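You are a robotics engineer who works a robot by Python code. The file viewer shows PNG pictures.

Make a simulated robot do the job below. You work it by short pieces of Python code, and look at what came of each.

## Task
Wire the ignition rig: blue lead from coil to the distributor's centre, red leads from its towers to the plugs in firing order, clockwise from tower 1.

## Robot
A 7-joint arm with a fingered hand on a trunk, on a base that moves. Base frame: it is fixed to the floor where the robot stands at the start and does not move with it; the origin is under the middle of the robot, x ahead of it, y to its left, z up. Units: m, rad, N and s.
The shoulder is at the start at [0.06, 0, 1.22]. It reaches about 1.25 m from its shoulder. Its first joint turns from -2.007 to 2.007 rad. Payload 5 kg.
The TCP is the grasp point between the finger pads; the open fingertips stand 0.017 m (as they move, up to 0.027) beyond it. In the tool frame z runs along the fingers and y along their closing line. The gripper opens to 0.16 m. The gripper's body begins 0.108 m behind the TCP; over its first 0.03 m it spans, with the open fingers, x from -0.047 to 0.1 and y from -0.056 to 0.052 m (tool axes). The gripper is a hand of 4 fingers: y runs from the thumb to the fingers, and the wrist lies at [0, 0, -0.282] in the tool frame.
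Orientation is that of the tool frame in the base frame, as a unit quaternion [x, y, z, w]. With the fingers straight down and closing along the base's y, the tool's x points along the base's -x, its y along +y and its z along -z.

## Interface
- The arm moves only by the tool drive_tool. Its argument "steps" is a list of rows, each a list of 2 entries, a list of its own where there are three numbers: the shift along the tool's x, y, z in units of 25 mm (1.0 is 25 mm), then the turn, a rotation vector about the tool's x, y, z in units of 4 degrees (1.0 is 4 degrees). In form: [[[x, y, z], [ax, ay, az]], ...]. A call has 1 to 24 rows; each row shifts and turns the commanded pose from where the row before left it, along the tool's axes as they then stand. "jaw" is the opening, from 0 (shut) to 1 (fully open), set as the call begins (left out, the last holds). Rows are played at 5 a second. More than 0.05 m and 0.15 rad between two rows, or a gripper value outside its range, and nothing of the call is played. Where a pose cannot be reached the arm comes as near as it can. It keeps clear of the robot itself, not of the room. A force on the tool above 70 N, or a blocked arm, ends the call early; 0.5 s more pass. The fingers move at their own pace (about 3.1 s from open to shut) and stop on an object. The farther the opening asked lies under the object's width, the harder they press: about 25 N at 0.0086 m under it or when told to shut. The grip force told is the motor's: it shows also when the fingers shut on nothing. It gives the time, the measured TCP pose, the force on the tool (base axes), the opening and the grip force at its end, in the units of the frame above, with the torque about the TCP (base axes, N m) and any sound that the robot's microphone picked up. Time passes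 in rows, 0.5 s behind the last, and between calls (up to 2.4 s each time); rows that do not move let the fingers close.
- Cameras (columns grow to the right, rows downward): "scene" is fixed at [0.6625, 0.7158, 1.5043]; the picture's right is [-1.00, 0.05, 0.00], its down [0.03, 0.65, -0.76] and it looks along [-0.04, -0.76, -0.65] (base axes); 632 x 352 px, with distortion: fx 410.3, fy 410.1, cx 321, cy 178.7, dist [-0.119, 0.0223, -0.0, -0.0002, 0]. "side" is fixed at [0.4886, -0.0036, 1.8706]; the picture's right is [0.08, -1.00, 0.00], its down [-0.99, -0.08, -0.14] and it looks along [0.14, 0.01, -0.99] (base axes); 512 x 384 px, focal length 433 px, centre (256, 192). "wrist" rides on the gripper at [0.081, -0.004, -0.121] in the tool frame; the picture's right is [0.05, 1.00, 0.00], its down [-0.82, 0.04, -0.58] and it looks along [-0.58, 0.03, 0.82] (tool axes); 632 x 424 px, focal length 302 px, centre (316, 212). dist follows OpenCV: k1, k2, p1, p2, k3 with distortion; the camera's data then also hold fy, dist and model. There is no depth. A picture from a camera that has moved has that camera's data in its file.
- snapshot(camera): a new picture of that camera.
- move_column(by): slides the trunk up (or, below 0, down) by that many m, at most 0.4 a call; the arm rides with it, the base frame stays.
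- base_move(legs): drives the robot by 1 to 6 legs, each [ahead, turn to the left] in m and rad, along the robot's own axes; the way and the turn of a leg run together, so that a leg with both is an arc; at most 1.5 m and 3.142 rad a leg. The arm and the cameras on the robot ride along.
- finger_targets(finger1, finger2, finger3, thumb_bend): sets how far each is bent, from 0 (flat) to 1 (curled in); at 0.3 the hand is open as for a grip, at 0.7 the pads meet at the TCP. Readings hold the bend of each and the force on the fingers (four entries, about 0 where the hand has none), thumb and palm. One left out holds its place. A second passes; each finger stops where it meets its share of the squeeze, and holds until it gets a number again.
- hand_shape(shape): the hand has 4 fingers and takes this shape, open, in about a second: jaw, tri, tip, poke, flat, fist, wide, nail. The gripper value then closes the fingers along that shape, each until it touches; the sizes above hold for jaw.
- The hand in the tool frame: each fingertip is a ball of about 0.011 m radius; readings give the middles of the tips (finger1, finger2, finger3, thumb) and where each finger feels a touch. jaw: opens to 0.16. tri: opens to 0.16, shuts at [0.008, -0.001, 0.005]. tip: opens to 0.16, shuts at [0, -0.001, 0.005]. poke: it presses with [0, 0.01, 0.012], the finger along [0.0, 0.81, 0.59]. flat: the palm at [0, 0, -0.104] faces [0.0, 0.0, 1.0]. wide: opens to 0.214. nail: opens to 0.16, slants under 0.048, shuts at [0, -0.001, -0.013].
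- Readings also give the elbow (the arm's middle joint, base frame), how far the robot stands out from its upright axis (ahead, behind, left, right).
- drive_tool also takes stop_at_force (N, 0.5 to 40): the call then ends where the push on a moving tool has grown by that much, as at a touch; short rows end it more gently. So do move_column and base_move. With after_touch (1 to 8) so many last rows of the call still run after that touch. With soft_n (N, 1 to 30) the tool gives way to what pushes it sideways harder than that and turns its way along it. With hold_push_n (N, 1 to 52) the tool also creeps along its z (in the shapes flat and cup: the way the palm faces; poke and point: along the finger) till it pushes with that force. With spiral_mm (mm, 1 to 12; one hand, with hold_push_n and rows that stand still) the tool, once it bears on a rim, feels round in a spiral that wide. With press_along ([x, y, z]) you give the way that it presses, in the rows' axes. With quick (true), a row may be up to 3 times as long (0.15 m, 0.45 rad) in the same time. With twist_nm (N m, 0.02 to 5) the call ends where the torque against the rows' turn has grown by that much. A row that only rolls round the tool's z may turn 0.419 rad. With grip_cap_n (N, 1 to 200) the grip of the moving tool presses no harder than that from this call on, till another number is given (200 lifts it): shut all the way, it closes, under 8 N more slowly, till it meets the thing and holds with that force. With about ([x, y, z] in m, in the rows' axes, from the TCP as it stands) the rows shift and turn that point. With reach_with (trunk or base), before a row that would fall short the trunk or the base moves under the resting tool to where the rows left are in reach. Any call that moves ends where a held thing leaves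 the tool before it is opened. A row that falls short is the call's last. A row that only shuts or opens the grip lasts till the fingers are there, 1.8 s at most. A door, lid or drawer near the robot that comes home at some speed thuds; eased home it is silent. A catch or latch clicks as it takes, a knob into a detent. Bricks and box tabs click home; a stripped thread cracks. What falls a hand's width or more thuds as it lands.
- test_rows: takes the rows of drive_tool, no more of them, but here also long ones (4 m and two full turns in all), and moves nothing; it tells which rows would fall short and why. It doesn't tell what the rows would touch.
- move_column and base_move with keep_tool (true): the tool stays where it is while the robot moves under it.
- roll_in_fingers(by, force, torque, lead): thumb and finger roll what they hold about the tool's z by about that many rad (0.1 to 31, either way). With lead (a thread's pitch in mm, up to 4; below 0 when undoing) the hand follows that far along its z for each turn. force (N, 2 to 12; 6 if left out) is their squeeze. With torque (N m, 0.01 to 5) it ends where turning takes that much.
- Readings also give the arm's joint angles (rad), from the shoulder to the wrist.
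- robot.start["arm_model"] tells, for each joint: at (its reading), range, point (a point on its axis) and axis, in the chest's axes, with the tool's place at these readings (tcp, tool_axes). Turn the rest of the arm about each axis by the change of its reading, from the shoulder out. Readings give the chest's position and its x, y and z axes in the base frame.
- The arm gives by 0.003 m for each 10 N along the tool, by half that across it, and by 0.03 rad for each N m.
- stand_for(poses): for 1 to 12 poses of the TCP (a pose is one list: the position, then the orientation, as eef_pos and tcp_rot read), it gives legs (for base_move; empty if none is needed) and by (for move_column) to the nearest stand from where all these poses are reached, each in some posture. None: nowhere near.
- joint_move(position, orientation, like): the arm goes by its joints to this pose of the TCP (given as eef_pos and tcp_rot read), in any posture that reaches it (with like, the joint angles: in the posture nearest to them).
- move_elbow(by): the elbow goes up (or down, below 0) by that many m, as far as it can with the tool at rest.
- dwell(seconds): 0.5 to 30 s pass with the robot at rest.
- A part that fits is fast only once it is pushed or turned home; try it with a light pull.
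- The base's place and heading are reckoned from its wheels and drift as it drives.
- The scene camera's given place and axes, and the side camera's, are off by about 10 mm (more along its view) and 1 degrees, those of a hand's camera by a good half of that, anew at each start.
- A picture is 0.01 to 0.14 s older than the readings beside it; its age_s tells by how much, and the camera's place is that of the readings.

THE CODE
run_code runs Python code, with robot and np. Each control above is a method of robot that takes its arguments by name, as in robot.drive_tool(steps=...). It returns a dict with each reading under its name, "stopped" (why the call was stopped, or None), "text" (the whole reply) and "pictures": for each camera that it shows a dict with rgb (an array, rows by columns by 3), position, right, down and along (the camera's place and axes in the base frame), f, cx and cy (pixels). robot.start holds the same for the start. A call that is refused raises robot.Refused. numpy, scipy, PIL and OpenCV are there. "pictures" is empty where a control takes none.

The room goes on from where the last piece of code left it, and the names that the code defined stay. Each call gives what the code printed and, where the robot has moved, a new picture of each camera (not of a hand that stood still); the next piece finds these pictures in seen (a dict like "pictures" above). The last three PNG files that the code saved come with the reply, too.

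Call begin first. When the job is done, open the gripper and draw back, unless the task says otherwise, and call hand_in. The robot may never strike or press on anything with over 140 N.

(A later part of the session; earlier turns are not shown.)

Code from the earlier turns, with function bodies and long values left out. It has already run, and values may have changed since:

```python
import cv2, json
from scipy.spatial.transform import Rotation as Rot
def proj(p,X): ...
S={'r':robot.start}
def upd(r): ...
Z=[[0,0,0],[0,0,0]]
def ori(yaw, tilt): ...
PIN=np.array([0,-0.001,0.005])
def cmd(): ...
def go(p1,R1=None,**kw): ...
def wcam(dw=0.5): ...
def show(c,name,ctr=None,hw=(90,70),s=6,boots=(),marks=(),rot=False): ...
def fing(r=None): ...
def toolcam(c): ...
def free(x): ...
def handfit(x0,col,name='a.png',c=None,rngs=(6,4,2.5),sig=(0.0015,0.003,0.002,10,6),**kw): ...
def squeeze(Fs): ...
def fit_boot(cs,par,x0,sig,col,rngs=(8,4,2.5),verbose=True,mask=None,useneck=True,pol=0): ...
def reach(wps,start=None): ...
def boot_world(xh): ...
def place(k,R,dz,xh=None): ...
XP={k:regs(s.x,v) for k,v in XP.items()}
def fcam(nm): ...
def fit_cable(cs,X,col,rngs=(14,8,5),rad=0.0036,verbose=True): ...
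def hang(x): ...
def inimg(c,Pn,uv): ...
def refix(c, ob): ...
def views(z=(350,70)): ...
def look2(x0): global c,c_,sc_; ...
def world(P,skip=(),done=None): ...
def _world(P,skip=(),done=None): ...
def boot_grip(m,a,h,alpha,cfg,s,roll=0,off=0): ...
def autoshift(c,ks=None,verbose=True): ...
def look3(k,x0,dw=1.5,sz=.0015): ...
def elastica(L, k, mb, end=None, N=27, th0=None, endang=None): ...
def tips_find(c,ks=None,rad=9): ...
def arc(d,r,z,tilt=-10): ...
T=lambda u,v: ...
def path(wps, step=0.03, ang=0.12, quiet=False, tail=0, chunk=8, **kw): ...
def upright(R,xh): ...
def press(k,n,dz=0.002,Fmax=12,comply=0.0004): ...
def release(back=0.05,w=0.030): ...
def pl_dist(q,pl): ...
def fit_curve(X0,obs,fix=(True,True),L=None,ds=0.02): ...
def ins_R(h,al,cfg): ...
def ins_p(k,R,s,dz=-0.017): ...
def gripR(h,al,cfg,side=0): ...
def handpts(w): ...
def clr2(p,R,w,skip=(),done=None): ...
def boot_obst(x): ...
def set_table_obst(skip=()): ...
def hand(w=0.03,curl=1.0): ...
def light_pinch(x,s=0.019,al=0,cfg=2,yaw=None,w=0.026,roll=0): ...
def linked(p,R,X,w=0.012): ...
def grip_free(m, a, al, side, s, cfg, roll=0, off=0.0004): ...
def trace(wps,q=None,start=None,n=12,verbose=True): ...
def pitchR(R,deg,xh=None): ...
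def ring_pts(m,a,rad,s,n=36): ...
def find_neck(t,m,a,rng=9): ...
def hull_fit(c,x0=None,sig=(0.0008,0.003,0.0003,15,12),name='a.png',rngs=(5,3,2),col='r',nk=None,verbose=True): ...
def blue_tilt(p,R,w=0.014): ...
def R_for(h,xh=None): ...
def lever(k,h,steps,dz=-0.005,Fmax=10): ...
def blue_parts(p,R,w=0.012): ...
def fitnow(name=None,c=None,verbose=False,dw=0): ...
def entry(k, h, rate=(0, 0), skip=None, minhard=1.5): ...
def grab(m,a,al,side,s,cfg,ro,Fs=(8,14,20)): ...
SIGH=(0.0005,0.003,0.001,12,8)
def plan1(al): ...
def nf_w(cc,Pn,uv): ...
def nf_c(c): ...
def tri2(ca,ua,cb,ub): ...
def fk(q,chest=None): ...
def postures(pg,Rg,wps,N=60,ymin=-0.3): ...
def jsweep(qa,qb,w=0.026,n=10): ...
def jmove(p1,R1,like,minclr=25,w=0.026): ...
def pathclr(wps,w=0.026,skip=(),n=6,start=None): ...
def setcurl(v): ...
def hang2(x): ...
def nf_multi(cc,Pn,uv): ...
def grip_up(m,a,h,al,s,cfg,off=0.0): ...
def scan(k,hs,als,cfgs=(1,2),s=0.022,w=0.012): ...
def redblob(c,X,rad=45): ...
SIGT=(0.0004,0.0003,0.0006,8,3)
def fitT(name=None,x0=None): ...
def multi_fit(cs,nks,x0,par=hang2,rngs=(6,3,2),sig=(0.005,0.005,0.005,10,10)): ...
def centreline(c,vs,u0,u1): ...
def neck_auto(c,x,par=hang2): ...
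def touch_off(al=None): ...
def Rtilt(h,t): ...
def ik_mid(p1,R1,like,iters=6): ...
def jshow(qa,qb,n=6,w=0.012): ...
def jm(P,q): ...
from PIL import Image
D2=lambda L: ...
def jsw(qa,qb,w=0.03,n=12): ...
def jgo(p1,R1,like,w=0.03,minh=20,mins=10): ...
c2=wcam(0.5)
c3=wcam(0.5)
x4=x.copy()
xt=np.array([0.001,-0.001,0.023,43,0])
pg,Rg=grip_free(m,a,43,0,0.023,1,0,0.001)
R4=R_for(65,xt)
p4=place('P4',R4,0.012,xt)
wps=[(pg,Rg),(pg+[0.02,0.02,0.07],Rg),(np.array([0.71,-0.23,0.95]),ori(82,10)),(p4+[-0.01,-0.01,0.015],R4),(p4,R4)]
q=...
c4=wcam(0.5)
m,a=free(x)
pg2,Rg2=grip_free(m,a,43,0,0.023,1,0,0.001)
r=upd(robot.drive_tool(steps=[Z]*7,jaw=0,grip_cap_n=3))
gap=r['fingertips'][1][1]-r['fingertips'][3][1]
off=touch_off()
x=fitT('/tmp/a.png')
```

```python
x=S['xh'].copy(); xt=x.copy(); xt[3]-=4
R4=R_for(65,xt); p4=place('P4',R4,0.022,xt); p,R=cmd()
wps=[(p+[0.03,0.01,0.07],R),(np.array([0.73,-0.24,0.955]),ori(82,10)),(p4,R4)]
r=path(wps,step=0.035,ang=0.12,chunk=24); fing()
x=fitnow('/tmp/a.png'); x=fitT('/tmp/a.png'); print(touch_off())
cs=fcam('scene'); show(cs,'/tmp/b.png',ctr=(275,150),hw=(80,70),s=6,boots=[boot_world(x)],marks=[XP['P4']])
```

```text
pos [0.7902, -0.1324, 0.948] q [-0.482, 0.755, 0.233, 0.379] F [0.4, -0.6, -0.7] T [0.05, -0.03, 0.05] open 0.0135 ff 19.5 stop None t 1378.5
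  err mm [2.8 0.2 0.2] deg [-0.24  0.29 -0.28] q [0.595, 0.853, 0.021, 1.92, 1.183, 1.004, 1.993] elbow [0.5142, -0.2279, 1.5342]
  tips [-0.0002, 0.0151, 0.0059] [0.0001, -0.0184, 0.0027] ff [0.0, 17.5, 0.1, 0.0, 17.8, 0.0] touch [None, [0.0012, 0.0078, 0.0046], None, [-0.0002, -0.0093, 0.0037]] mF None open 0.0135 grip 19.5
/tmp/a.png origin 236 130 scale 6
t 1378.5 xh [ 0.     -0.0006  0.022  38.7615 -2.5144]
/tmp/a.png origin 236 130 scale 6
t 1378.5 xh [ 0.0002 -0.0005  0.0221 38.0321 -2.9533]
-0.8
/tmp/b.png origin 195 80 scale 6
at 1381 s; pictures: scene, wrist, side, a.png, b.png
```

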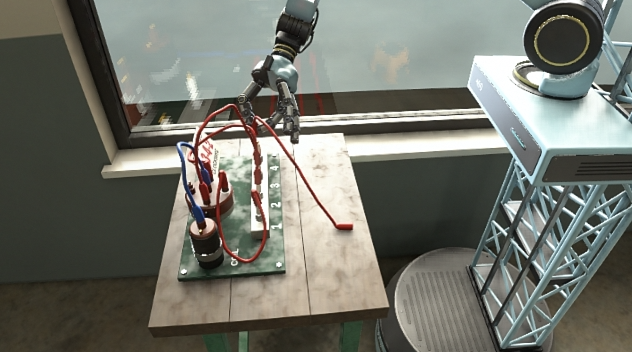

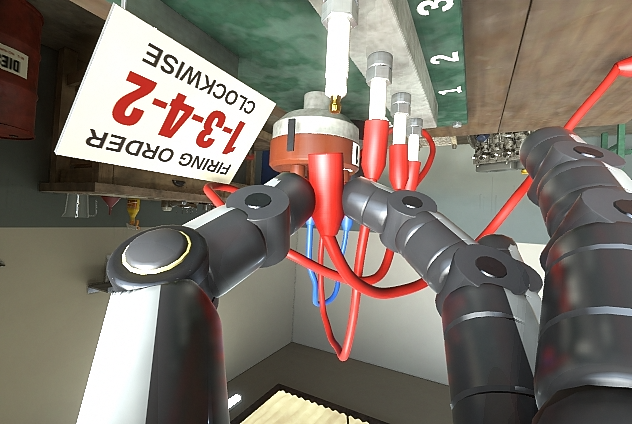

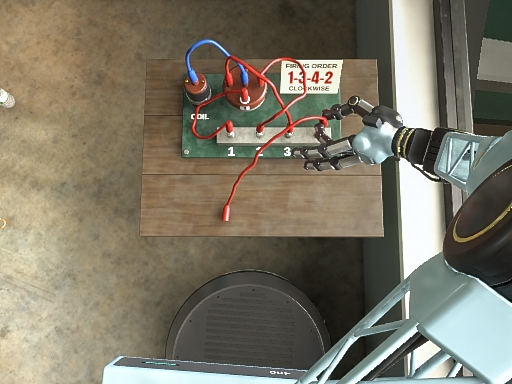

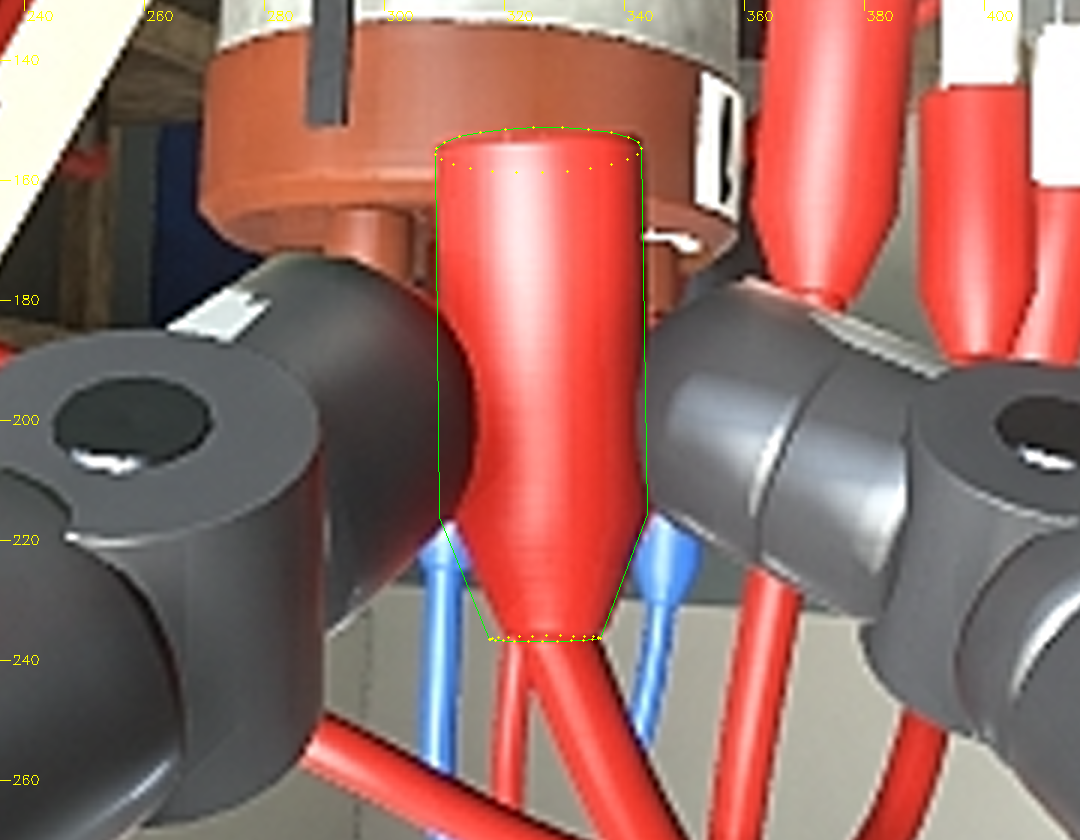

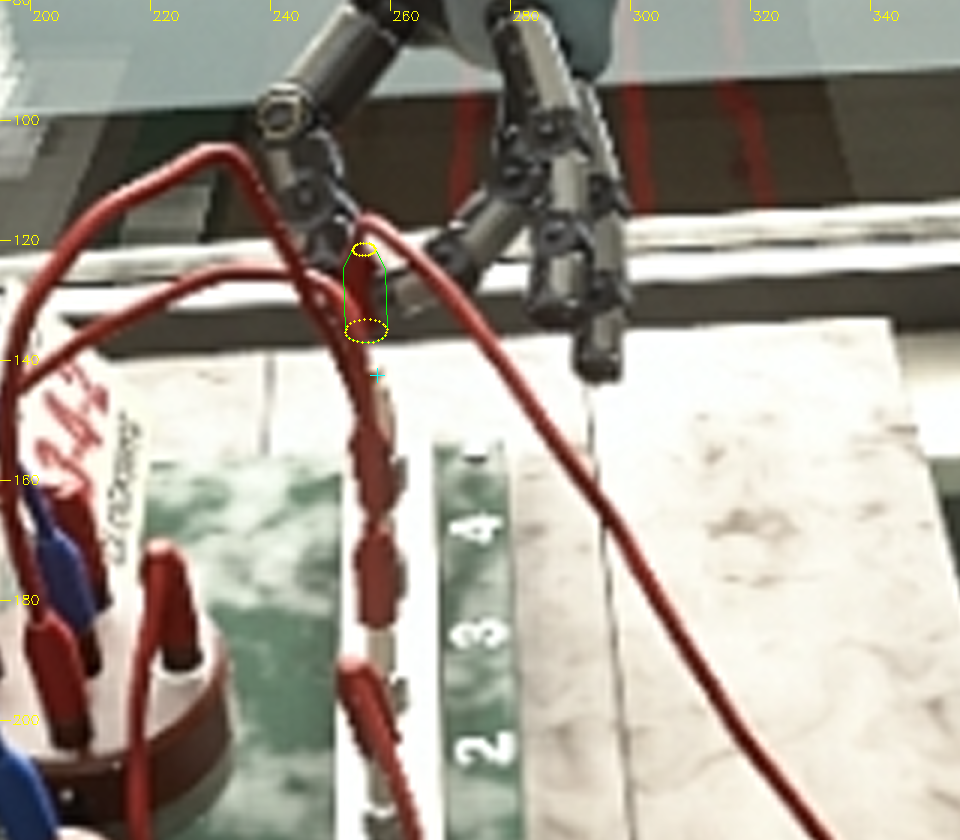

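```python
c=S['c']; show(c,'/tmp/c.png',ctr=(335,125),hw=(40,40),s=10,marks=[XP['P4']])
x=fitT().copy(); x[3]-=0.7; R=R_for(65,x); go(place('P4',R,0.006,x),R,step=0.008,ang=0.08,quiet=True)
x=fitT().copy(); c=S['c']; show(c,'/tmp/b.png',ctr=(328,160),hw=(45,45),s=10,marks=[XP['P4']],boots=[boot_world(x)])
x[3]-=0.4; R=R_for(65,x)
r=path([(place('P4',R,0.002,x),R),(place('P4',R,-0.005,x),R)],step=0.003,ang=0.08,stop_at_force=3,tail=2); fing()
x=fitT(); c=S['c']; show(c,'/tmp/a.png',ctr=(328,170),hw=(60,75),s=6,marks=[XP['P4']],boots=[boot_world(x)])
print(((boot_world(x)[0]-XP['P4'])*1000).round(1),boot_world(x)[1])
```

```text
/tmp/c.png origin 295 85 scale 10
t 1378.5 xh [ 0.0003 -0.0004  0.0225 35.3592 -3.4   ]
t 1385.1 xh [ 0.0004 -0.0003  0.0227 44.0413 -1.9464]
/tmp/b.png origin 283 115 scale 10
pos [0.7869, -0.134, 0.9211] q [-0.489, 0.779, 0.224, 0.323] F [-0.1, -1.2, 2.1] T [-0.01, 0.0, -0.01] open 0.0135 ff 20.0 stop None t 1387.8
  err mm [-0.8 -1.6 -0.5] deg [-0.12  0.    0.05] q [0.527, 0.864, -0.021, 1.902, 1.131, 0.934, 2.084] elbow [0.5309, -0.2066, 1.529]
  tips [-0.0002, 0.0151, 0.0059] [0.0001, -0.0184, 0.0027] ff [0.1, 17.7, 0.0, 0.0, 17.9, 0.1] touch [None, [-0.0001, 0.0084, 0.0058], None, [0.0, -0.0095, 0.0031]] mF [-0.91, -1.02, 1.7] open 0.0135 grip 20.0
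t 1387.8 xh [ 0.0004 -0.0002  0.0226 38.444  -2.1061]
/tmp/a.png origin 268 95 scale 6
[-1.3 -2.4 -5.1] [-0.0356 -0.0841 -0.9958]
at 1388 s; pictures: scene, wrist, side, c.png, b.png, a.png
```

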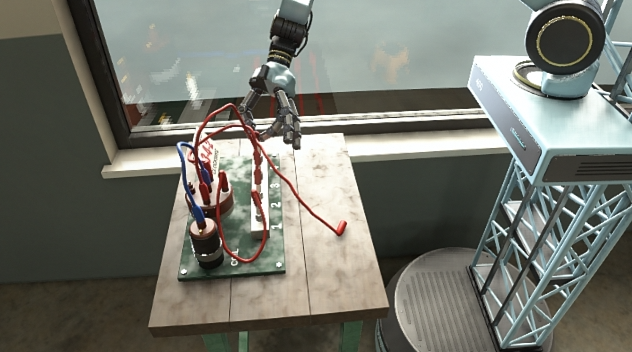

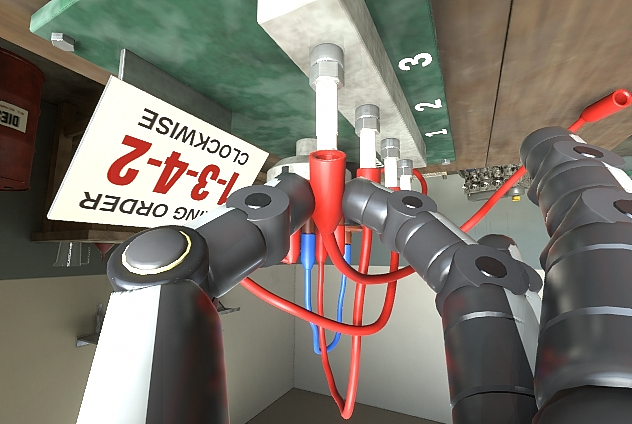

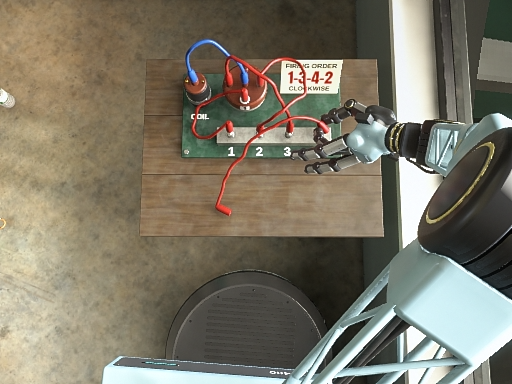

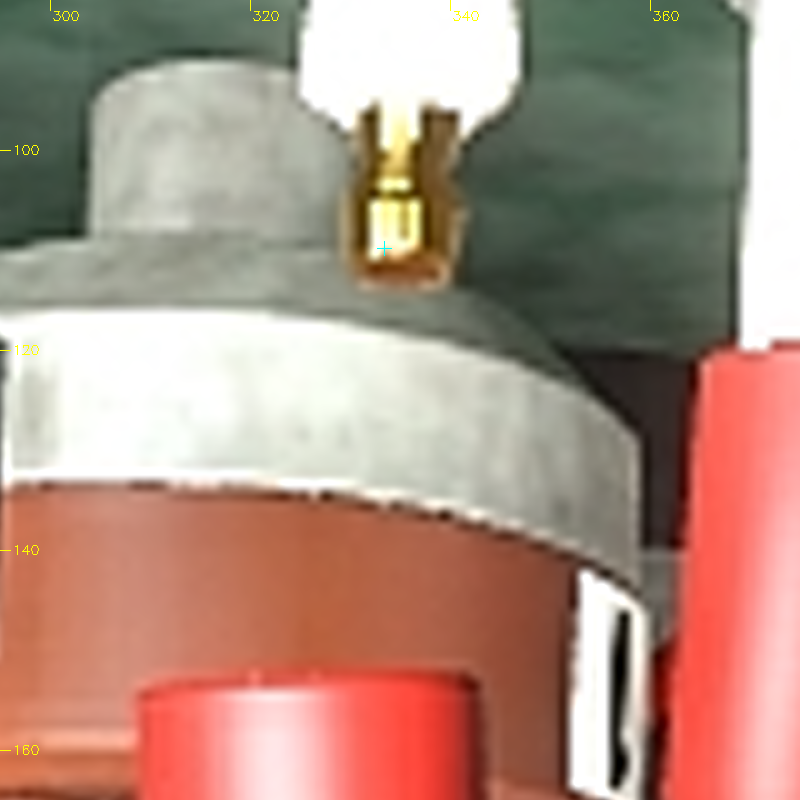

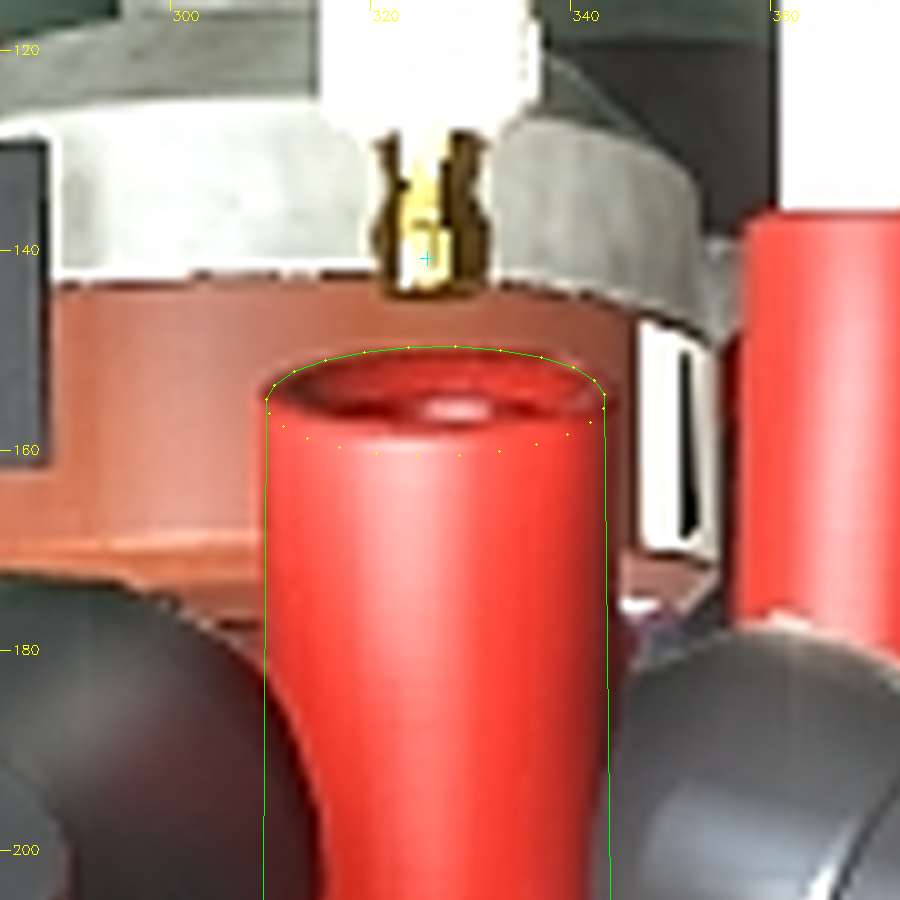

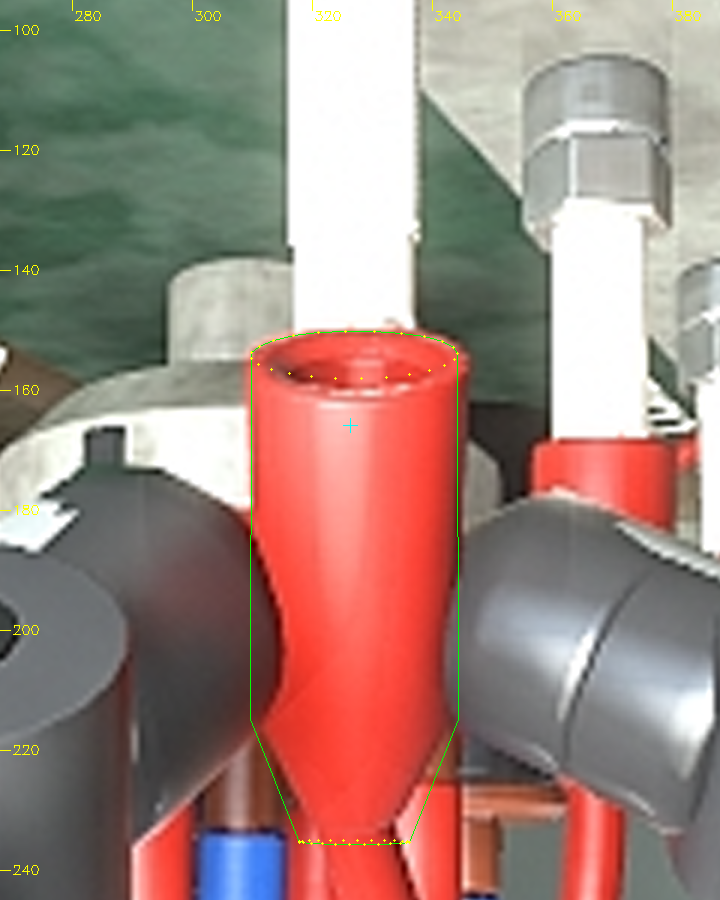

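```python
def fit2(name=None,als=(0,12,35,48),c=None):
    c=c or wcam(0); S['c']=c; out=[]; x0=S['xh'].copy()
    for al in als:
        xi=x0.copy(); xi[3]=al; xi[0]=0.0002; xi[2]=0.0223
        out.append(handfit(xi,'r',None,c=c,sig=SIGT,rngs=(4,3,2),verbose=False).copy())
    S['xh']=x0
    return out
print(SIGT,SIGH)
p,R=cmd()
r=path([(p+[-0.004,-0.008,0.03],R),(np.array([0.765,-0.165,0.985]),ori(30,45))],step=0.02,ang=0.12); fing()
o=fit2(); print(np.round(o,4))
t=toolcam(S['c']); show(t,'/tmp/a.png',ctr=(328,195),hw=(50,60),s=8)
cs=fcam('scene'); xi=o[0]; show(cs,'/tmp/b.png',ctr=(275,125),hw=(45,40),s=10,boots=[boot_world(xi)],marks=[XP['P4']])
```

```text
(0.0004, 0.0003, 0.0006, 8, 3) (0.0005, 0.003, 0.001, 12, 8)
pos [0.7654, -0.1641, 0.9843] q [-0.24, 0.893, 0.098, 0.368] F [-0.7, 0.1, -1.2] T [-0.04, 0.0, 0.0] open 0.0135 ff 19.9 stop None t 1390.0
  err mm [ 0.4  0.9 -0.7] deg [-0.2   0.15  0.05] q [0.586, 0.625, 0.023, 2.25, 1.766, 0.679, 1.944] elbow [0.4535, -0.1802, 1.6185]
  tips [-0.0002, 0.0151, 0.0059] [0.0001, -0.0184, 0.0027] ff [0.1, 17.7, 0.0, 0.1, 17.4, 0.0] touch [None, [0.0008, 0.0083, 0.0052], None, [0.0007, -0.0084, 0.0043]] mF None open 0.0135 grip 19.9
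[[ 0.0003 -0.0014  0.0228 11.4774  0.3292]
 [ 0.0003 -0.001   0.0227  9.8581 -1.0666]
 [ 0.0003 -0.0014  0.0237 27.3864  1.6808]
 [ 0.0001  0.0002  0.023  50.5217 -3.6327]]
/tmp/a.png origin 278 135 scale 8
/tmp/b.png origin 230 85 scale 10
at 1390 s; pictures: scene, wrist, side, a.png, b.png
```

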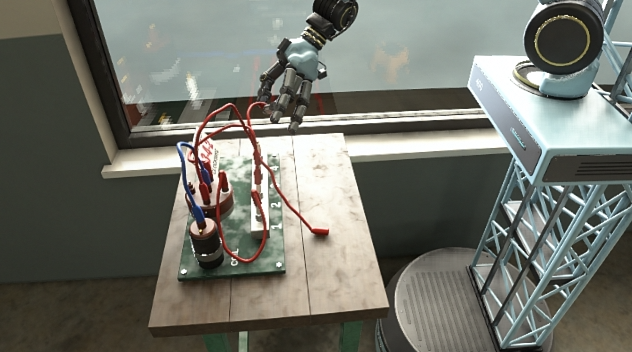

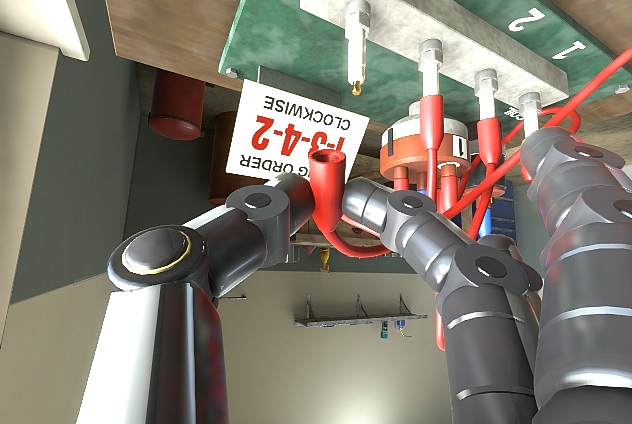

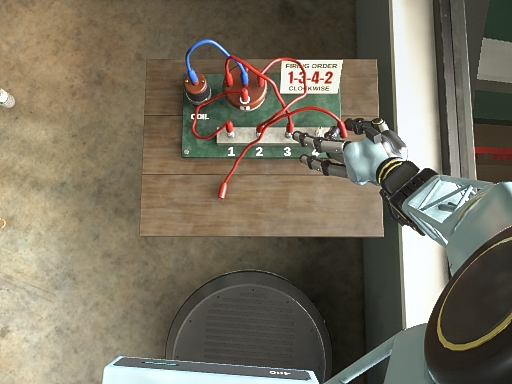

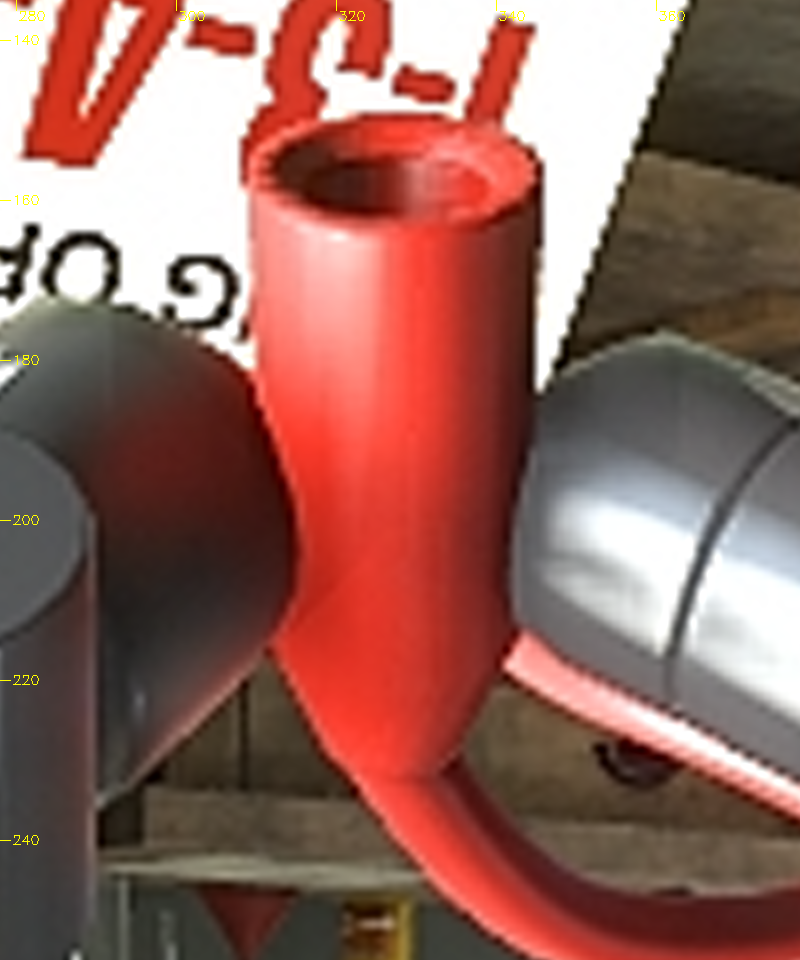

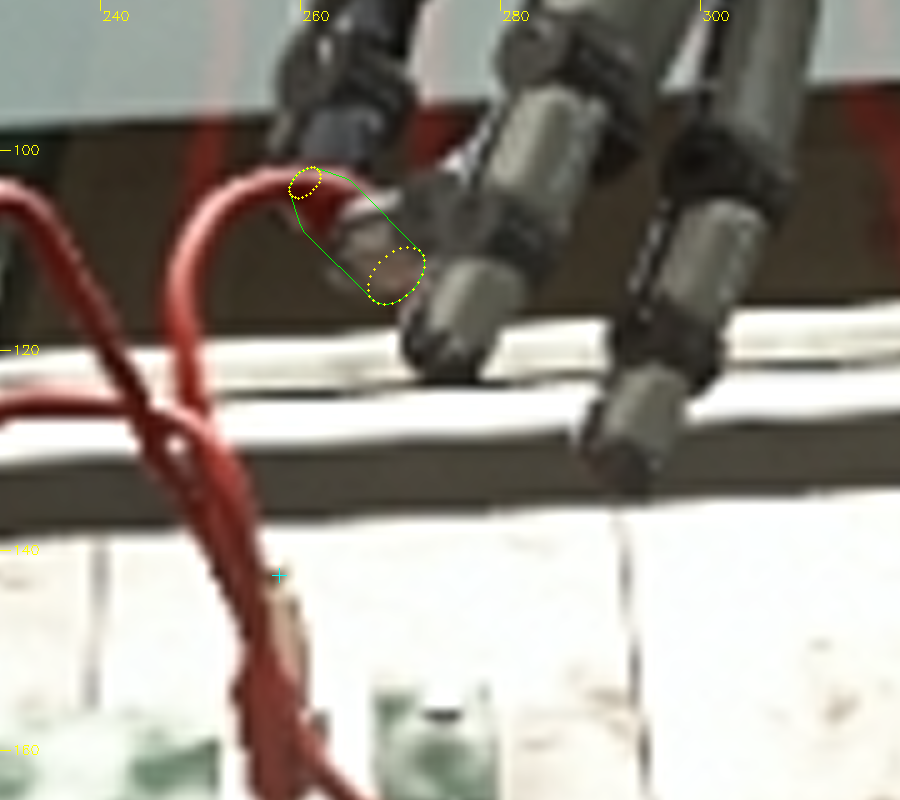

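```python
S['xh']=np.array([0.0003,-0.0005,0.0225,3,0])
wps=[(np.array([0.725,-0.26,0.985]),ori(10,45)),(np.array([0.69,-0.335,0.98]),ori(-25,42))]
pathclr(wps,0.012); trace(wps); print(reach(wps))
r=path(wps,step=0.025,ang=0.1); fing()
strip=[]
def cropb(c,s=4):
    return cv2.resize(c['rgb'][135:260,290:370],None,fx=s,fy=s,interpolation=cv2.INTER_CUBIC)
for i in range(3):
    c=wcam(0.0 if i==0 else 1.5); strip.append(cropb(c)); print(S['r']['clock'])
Image.fromarray(np.concatenate(strip,1)).save('/tmp/a.png')
```

```text
((71.1, 'f3', 'P3'), (56.3, 'f3', 'r3'))
    ((99, '', ''), (99, '', ''))
   [ 0.72 -0.26  0.98] q [ 0.65  0.6  -0.06  2.33  2.06  0.69  1.86] elbow [ 0.43 -0.19  1.63] err 0.1
   [ 0.69 -0.34  0.98] q [ 0.43  0.58 -0.24  2.4   2.74  0.61  1.85] elbow [ 0.46 -0.14  1.63] err 0.1
True
pos [0.6886, -0.3341, 0.9805] q [0.204, 0.912, -0.073, 0.349] F [-0.3, -0.3, 1.0] T [0.01, 0.02, 0.03] open 0.0135 ff 21.0 stop None t 1392.9
  err mm [-1.4  0.9  0.5] deg [ 0.58 -0.01 -0.01] q [0.475, 0.572, -0.192, 2.405, 2.747, 0.595, 1.827] elbow [0.4489, -0.1476, 1.6336]
  tips [-0.0002, 0.0151, 0.0059] [0.0001, -0.0184, 0.0027] ff [0.0, 17.6, 0.0, 0.0, 18.4, 0.1] touch [None, [-0.0009, 0.0081, 0.0051], None, [0.0005, -0.0093, 0.0049]] mF None open 0.0135 grip 21.0
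1392.9
1394.6
1396.2
at 1396 s; pictures: scene, wrist, side, a.png
```

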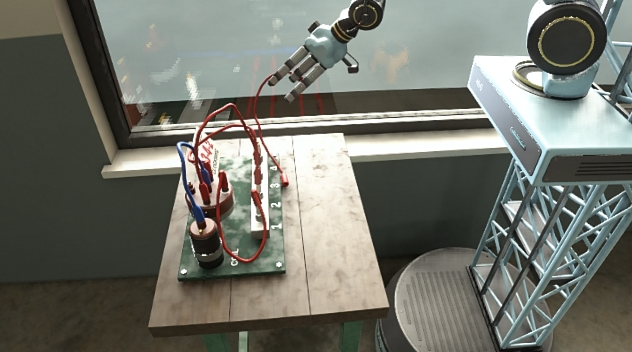

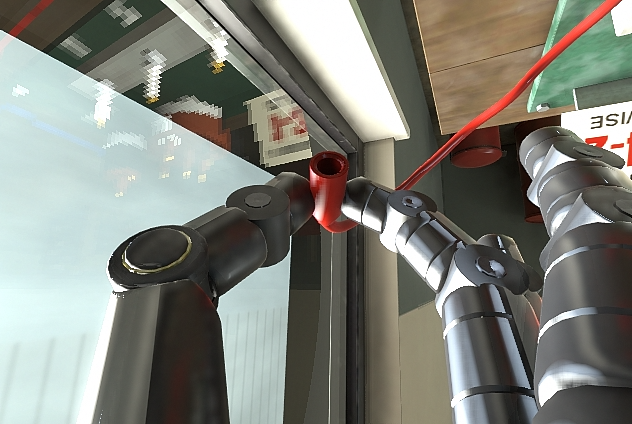

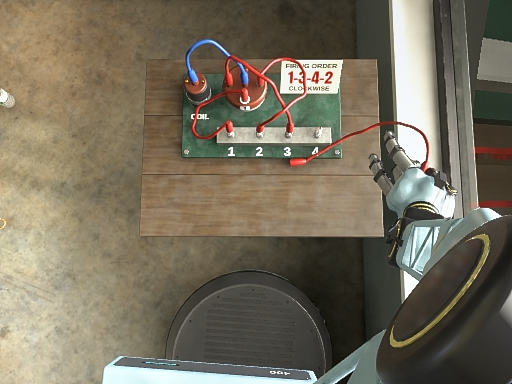

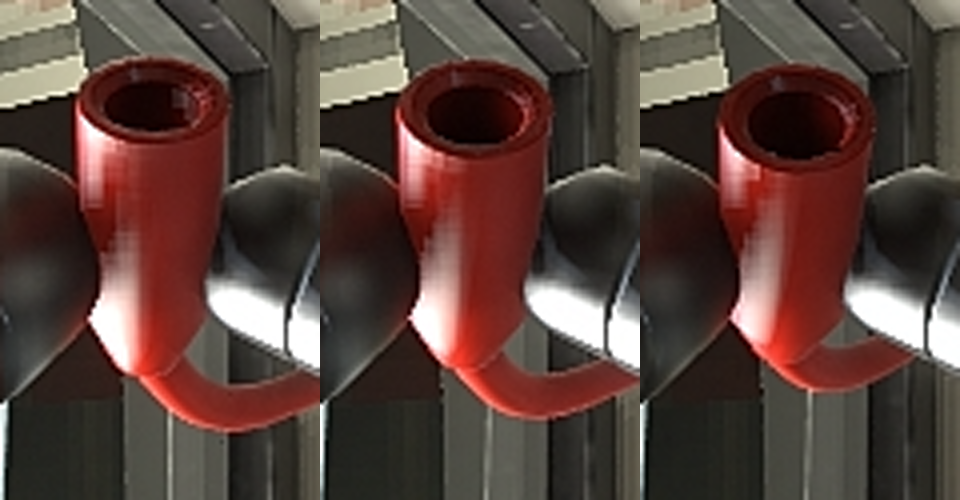

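```python
S['xh']=np.array([0.0003,-0.0005,0.0225,-22,0])
wps=[(np.array([0.665,-0.31,0.93]),ori(25,32)),(np.array([0.655,-0.29,0.87]),ori(70,18)),(np.array([0.66,-0.30,0.84]),ori(80,5))]
pathclr(wps,0.012); trace(wps); print(reach(wps))
r=path(wps,step=0.025,ang=0.12); fing(); print(r['stands out'])
strip=[]
for i in range(3):
    c=wcam(0.0 if i==0 else 1.5); strip.append(cropb(c)); print(S['r']['clock'])
Image.fromarray(np.concatenate(strip,1)).save('/tmp/a.png')
```

```text
((98.4, 'f1', 'table'), (99, '', ''))
    ((44.5, 'f1', 'table'), (99, '', ''))
    ((20.6, 'ftip', 'table'), (99, '', ''))
   [ 0.66 -0.31  0.93] q [0.9  0.68 0.09 2.19 1.39 0.48 2.12] elbow [ 0.4  -0.27  1.6 ] err 0.0
   [ 0.66 -0.29  0.87] q [ 0.61  0.79 -0.11  2.01  0.73  0.58  2.14] elbow [ 0.49 -0.22  1.56] err 0.0
   [ 0.66 -0.3   0.84] q [ 0.43  0.83 -0.21  2.01  0.62  0.41  2.17] elbow [ 0.54 -0.17  1.54] err 0.1
True
pos [0.6594, -0.3001, 0.8388] q [-0.641, 0.766, 0.027, 0.035] F [-0.2, -0.4, 0.5] T [0.02, 0.0, -0.05] open 0.0135 ff 20.4 stop None t 1403.9
  err mm [-0.6 -0.1 -1.2] deg [ 0.03 -0.21 -0.16] q [0.367, 0.846, -0.281, 2.011, 0.74, 0.442, 2.066] elbow [0.5487, -0.1537, 1.5348]
  tips [-0.0002, 0.0151, 0.0059] [0.0001, -0.0184, 0.0027] ff [0.0, 17.9, 0.0, 0.1, 17.4, 0.1] touch [None, [0.0009, 0.0083, 0.0054], None, [0.0002, -0.0088, 0.0042]] mF None open 0.0135 grip 20.4
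[0.618, 0.31, 0.35, 0.42]
1403.9
1405.5
1407.2
at 1407 s; pictures: scene, wrist, side, a.png
```

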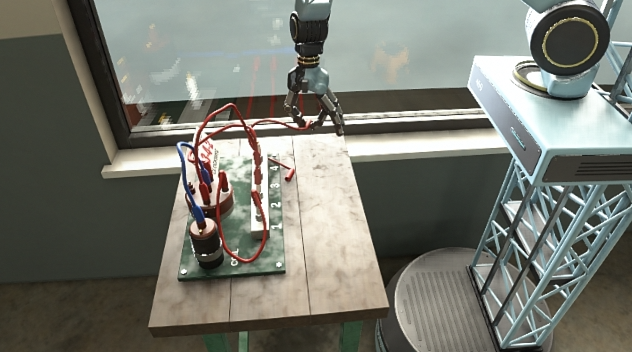

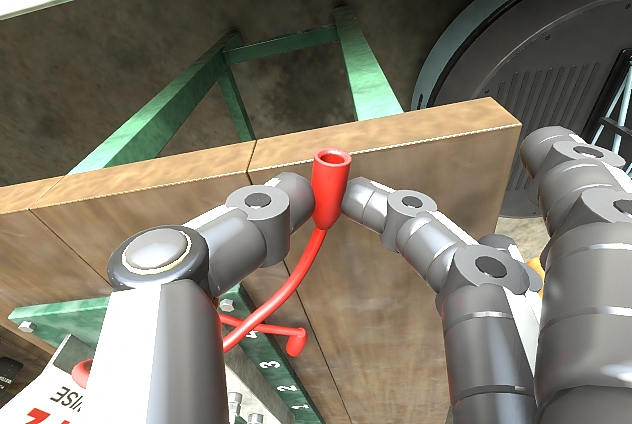

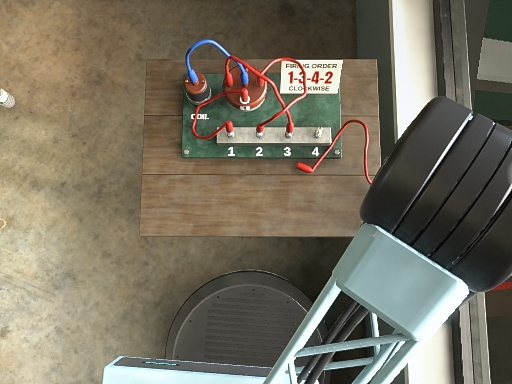

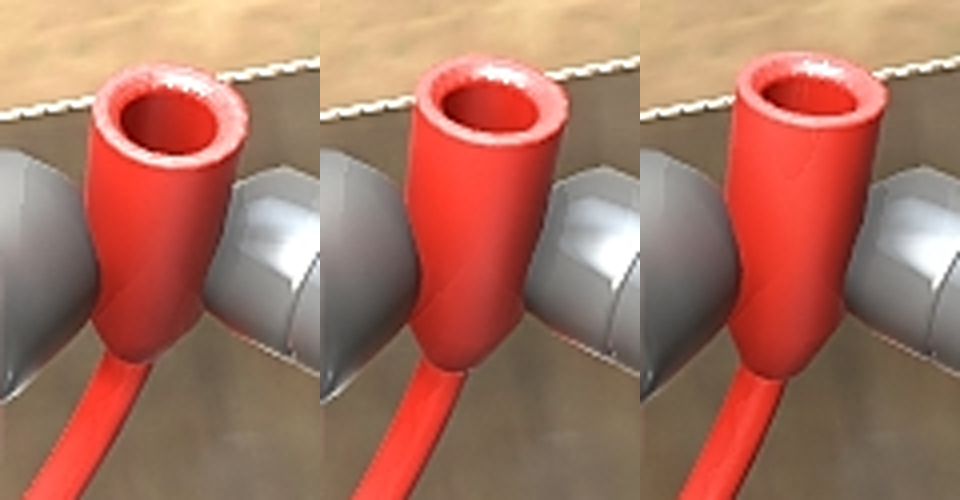

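```python
wps=[(np.array([0.655,-0.345,0.835]),ori(85,-10)),(np.array([0.65,-0.375,0.812]),ori(90,-33))]
pathclr(wps,0.012); trace(wps); print(reach(wps))
r=path(wps,step=0.01,ang=0.05); fing(); print(r['stands out'])
strip=[]
for i in range(4):
    c=wcam(0.0 if i==0 else 2); strip.append(cropb(c)); print(S['r']['clock'])
Image.fromarray(np.concatenate(strip,1)).save('/tmp/a.png')
cs=fcam('scene'); show(cs,'/tmp/b.png',ctr=(290,140),hw=(70,55),s=7)
```

```text
((13.4, 'f3', 'table'), (99, '', ''))
    ((7.7, 'f3', 'table'), (99, '', ''))
   [ 0.66 -0.34  0.84] q [ 0.21  0.88 -0.42  2.04  0.67  0.25  2.11] elbow [ 0.58 -0.1   1.52] err 0.1
   [ 0.65 -0.38  0.81] q [-0.07  1.06 -0.58  2.1   0.74 -0.09  2.2 ] elbow [0.63 0.01 1.45] err 0.1
True
pos [0.6506, -0.3748, 0.8119] q [-0.678, 0.678, -0.199, -0.202] F [0.9, 0.2, 0.6] T [0.01, -0.02, 0.0] open 0.0135 ff 20.6 stop None t 1414.0
  err mm [ 0.6  0.2 -0.1] deg [ 0.05  0.23 -0.07] q [-0.073, 1.061, -0.585, 2.098, 0.747, -0.087, 2.187] elbow [0.6326, 0.0082, 1.4501]
  tips [-0.0002, 0.0151, 0.0059] [0.0001, -0.0184, 0.0027] ff [0.0, 17.5, 0.0, 0.0, 17.8, 0.0] touch [None, [-0.0003, 0.0076, 0.0057], None, [-0.0001, -0.0088, 0.0041]] mF None open 0.0135 grip 20.6
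[0.615, 0.31, 0.35, 0.419]
1414.0
1416.1
1418.1
1420.1
/tmp/b.png origin 220 85 scale 7
at 1420 s; pictures: scene, wrist, side, a.png, b.png
```

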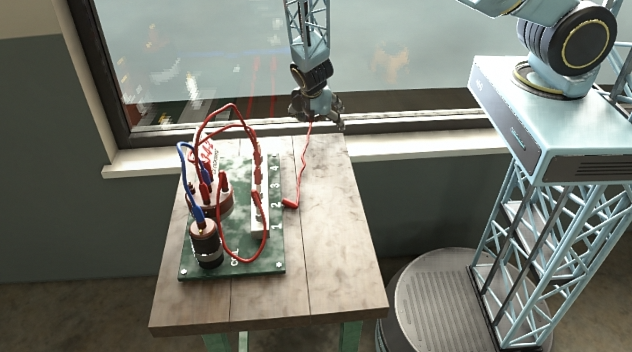

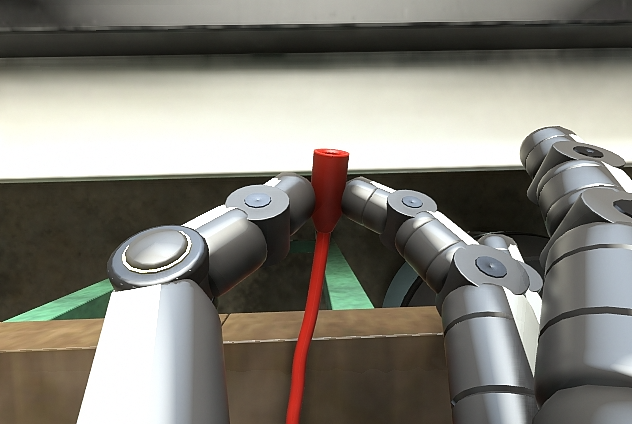

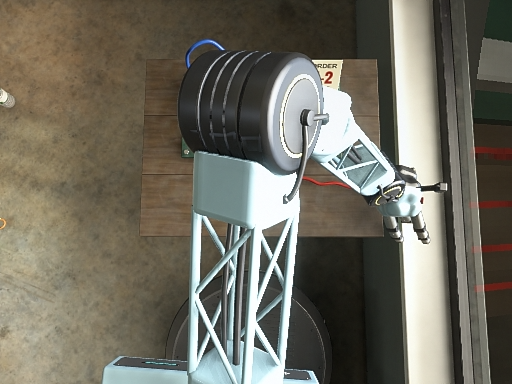

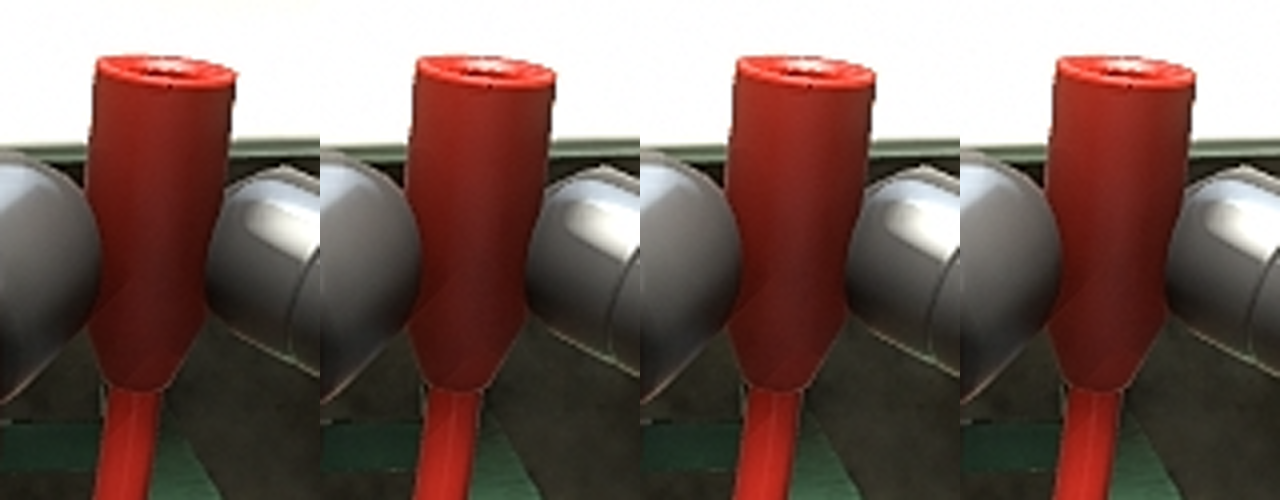

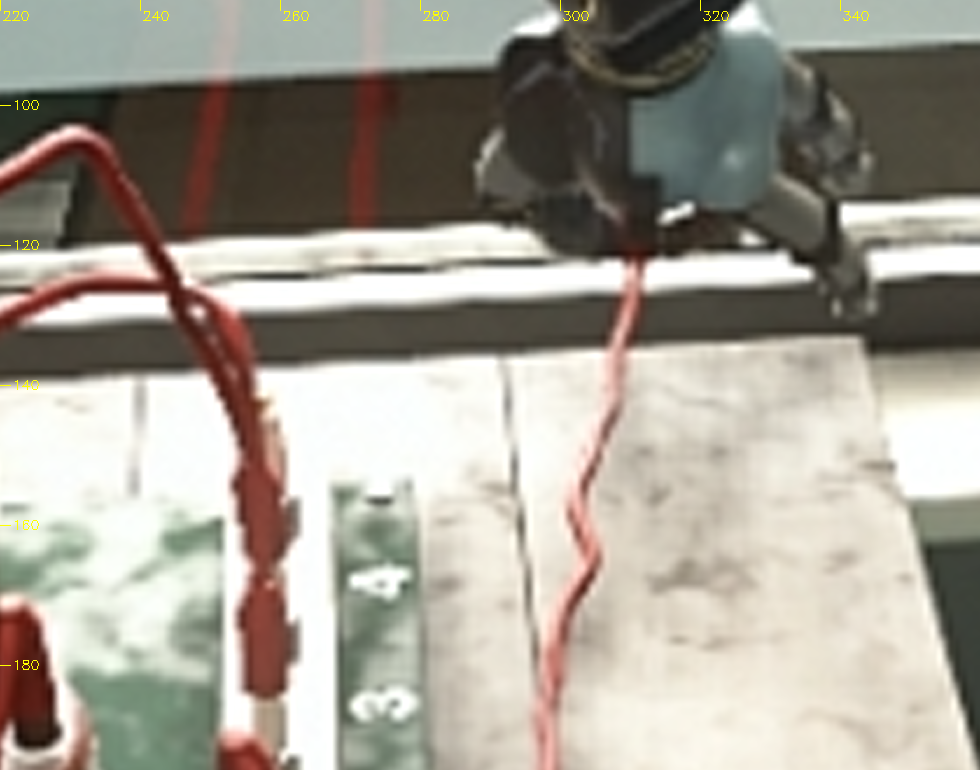

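```python
res=[]
for xx in (0.65,0.62,0.60):
  for y in np.arange(-0.42,-0.33,0.01):
    for z in np.arange(0.75,0.85,0.01):
        for t_ in range(15,76,5):
            R_=ori(90,-t_); p_=np.array([xx,y,z]); hd_,sf=clr2(p_,R_,0.012)
            ymin=(p_+R_@np.array([0.1,0,-0.13]))[1]
            if hd_[0]>=7 and ymin>-0.465:
                pc=p_+R_@PIN; res.append((round(t_+1.2*np.degrees(np.arctan2(0.8036-pc[2],-pc[1]-0.305))),xx,round(y,2),round(z,2),t_,hd_))
res.sort(key=lambda r:-r[0])
for xx in (0.65,0.62,0.60):
    for r_ in [r_ for r_ in res if r_[1]==xx][:5]: print(r_)
S['xh']=np.array([0.0003,-0.0005,0.0225,10,3]); x=fitT('/tmp/a.png'); print(boot_world(x))
```

```text
(69, 0.65, np.float64(-0.41), np.float64(0.75), 35, (12.3, 'palm', 'table'))
(68, 0.65, np.float64(-0.41), np.float64(0.76), 40, (11.8, 'f3', 'table'))
(68, 0.65, np.float64(-0.41), np.float64(0.77), 45, (9.9, 'f3', 'table'))
(67, 0.65, np.float64(-0.41), np.float64(0.78), 50, (8.9, 'f3', 'table'))
(67, 0.65, np.float64(-0.4), np.float64(0.75), 30, (14.0, 'f3', 'table'))
(69, 0.62, np.float64(-0.41), np.float64(0.75), 35, (11.8, 'palm', 'table'))
(68, 0.62, np.float64(-0.41), np.float64(0.76), 40, (10.2, 'f3', 'table'))
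(68, 0.62, np.float64(-0.41), np.float64(0.77), 45, (8.4, 'f3', 'table'))
(67, 0.62, np.float64(-0.41), np.float64(0.78), 50, (7.7, 'f3', 'table'))
(67, 0.62, np.float64(-0.4), np.float64(0.75), 30, (12.2, 'f3', 'table'))
(79, 0.6, np.float64(-0.34), np.float64(0.76), 15, (8.1, 'finger', 'table'))
(76, 0.6, np.float64(-0.35), np.float64(0.77), 30, (7.9, 'f3', 'table'))
(75, 0.6, np.float64(-0.35), np.float64(0.76), 20, (8.2, 'f3', 'table'))
(72, 0.6, np.float64(-0.35), np.float64(0.77), 25, (11.8, 'f3', 'table'))
(71, 0.6, np.float64(-0.35), np.float64(0.76), 15, (11.5, 'f3', 'table'))
/tmp/a.png origin 236 130 scale 6
t 1420.1 xh [ 0.0014 -0.0002  0.0231 16.55    2.468 ]
(array([ 0.6495, -0.4002,  0.8129]), array([-0.0431, -0.9583,  0.2826]))
at 1420 s; pictures: a.png
```

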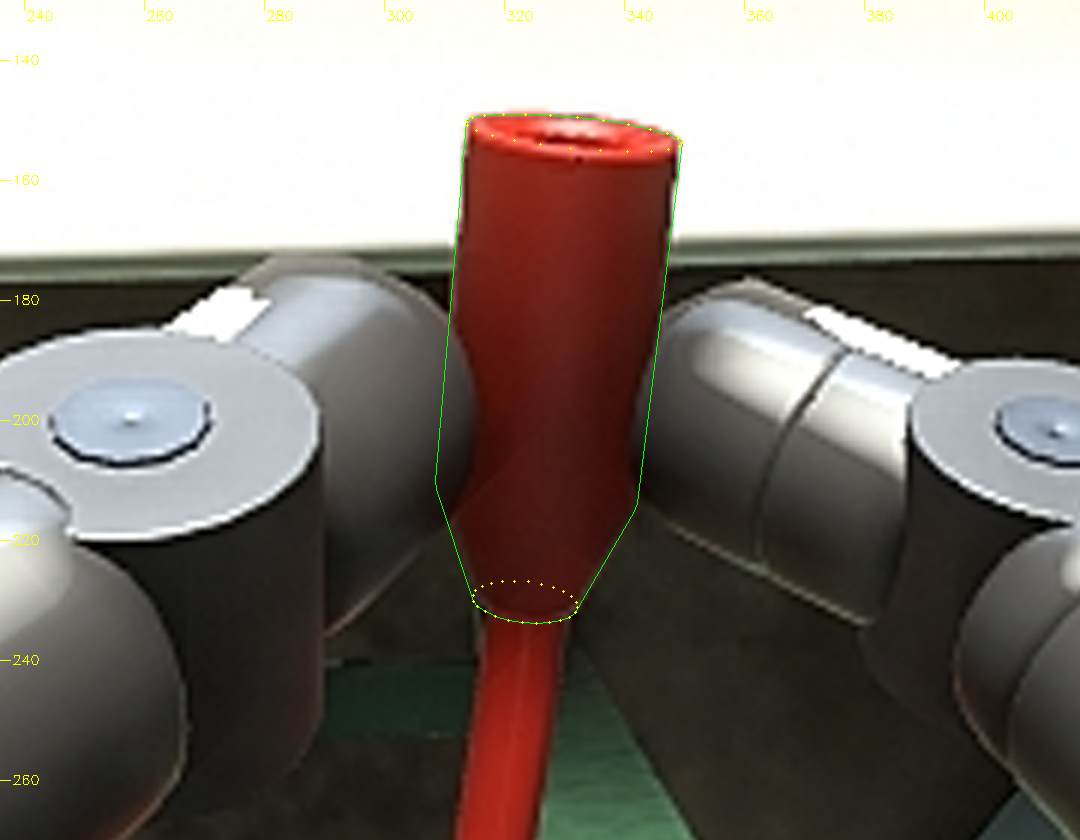

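```python
wps=[(np.array([0.588,-0.372,0.812]),ori(90,-33)),(np.array([0.585,-0.355,0.78]),ori(90,-33))]
pathclr(wps,0.012); print(reach(wps))
r=path(wps,step=0.005,stop_at_force=3); fing(); print(r['stands out'])
strip=[]
for i in range(4):
    c=wcam(0.0 if i==0 else 2); strip.append(cropb(c)); print(S['r']['clock'])
Image.fromarray(np.concatenate(strip,1)).save('/tmp/a.png')
cs=fcam('scene'); show(cs,'/tmp/b.png',ctr=(300,160),hw=(70,65),s=6)
print(np.round(fit2(als=(12,35,48,60),c=c),4))
```

```text
((19.8, 'f3', 'table'), (99, '', ''))
    ((15.5, 'thumb', 'table'), (99, '', ''))
True
pos [0.5849, -0.3551, 0.7798] q [-0.677, 0.679, -0.199, -0.202] F [-0.3, -1.0, 0.4] T [0.03, -0.03, -0.04] open 0.0124 ff 20.2 stop None t 1424.8
  err mm [-0.1 -0.1 -0.2] deg [ 0.05  0.19 -0.22] q [0.051, 1.061, -0.426, 2.222, 0.672, -0.307, 2.239] elbow [0.6314, -0.0397, 1.4466]
  tips [-0.0003, 0.0122, 0.0051] [0.0003, -0.0167, 0.0028] ff [0.0, 16.1, 0.0, 0.1, 15.7, 0.0] touch [None, [0.0004, 0.0052, 0.0041], None, [-0.0009, -0.0108, 0.0032]] mF None open 0.0124 grip 20.2
[0.594, 0.31, 0.35, 0.398]
1424.8
1426.9
1429.1
1431.2
/tmp/b.png origin 230 95 scale 6
[[ 0.0002 -0.0002  0.0225 10.0746  2.9056]
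 [-0.     -0.0002  0.0243 31.7371  5.1711]
 [ 0.0001 -0.0003  0.0229 47.214   2.2586]
 [ 0.0001 -0.0003  0.0233 54.9677  1.1224]]
at 1432 s; pictures: scene, wrist, side, a.png, b.png
```

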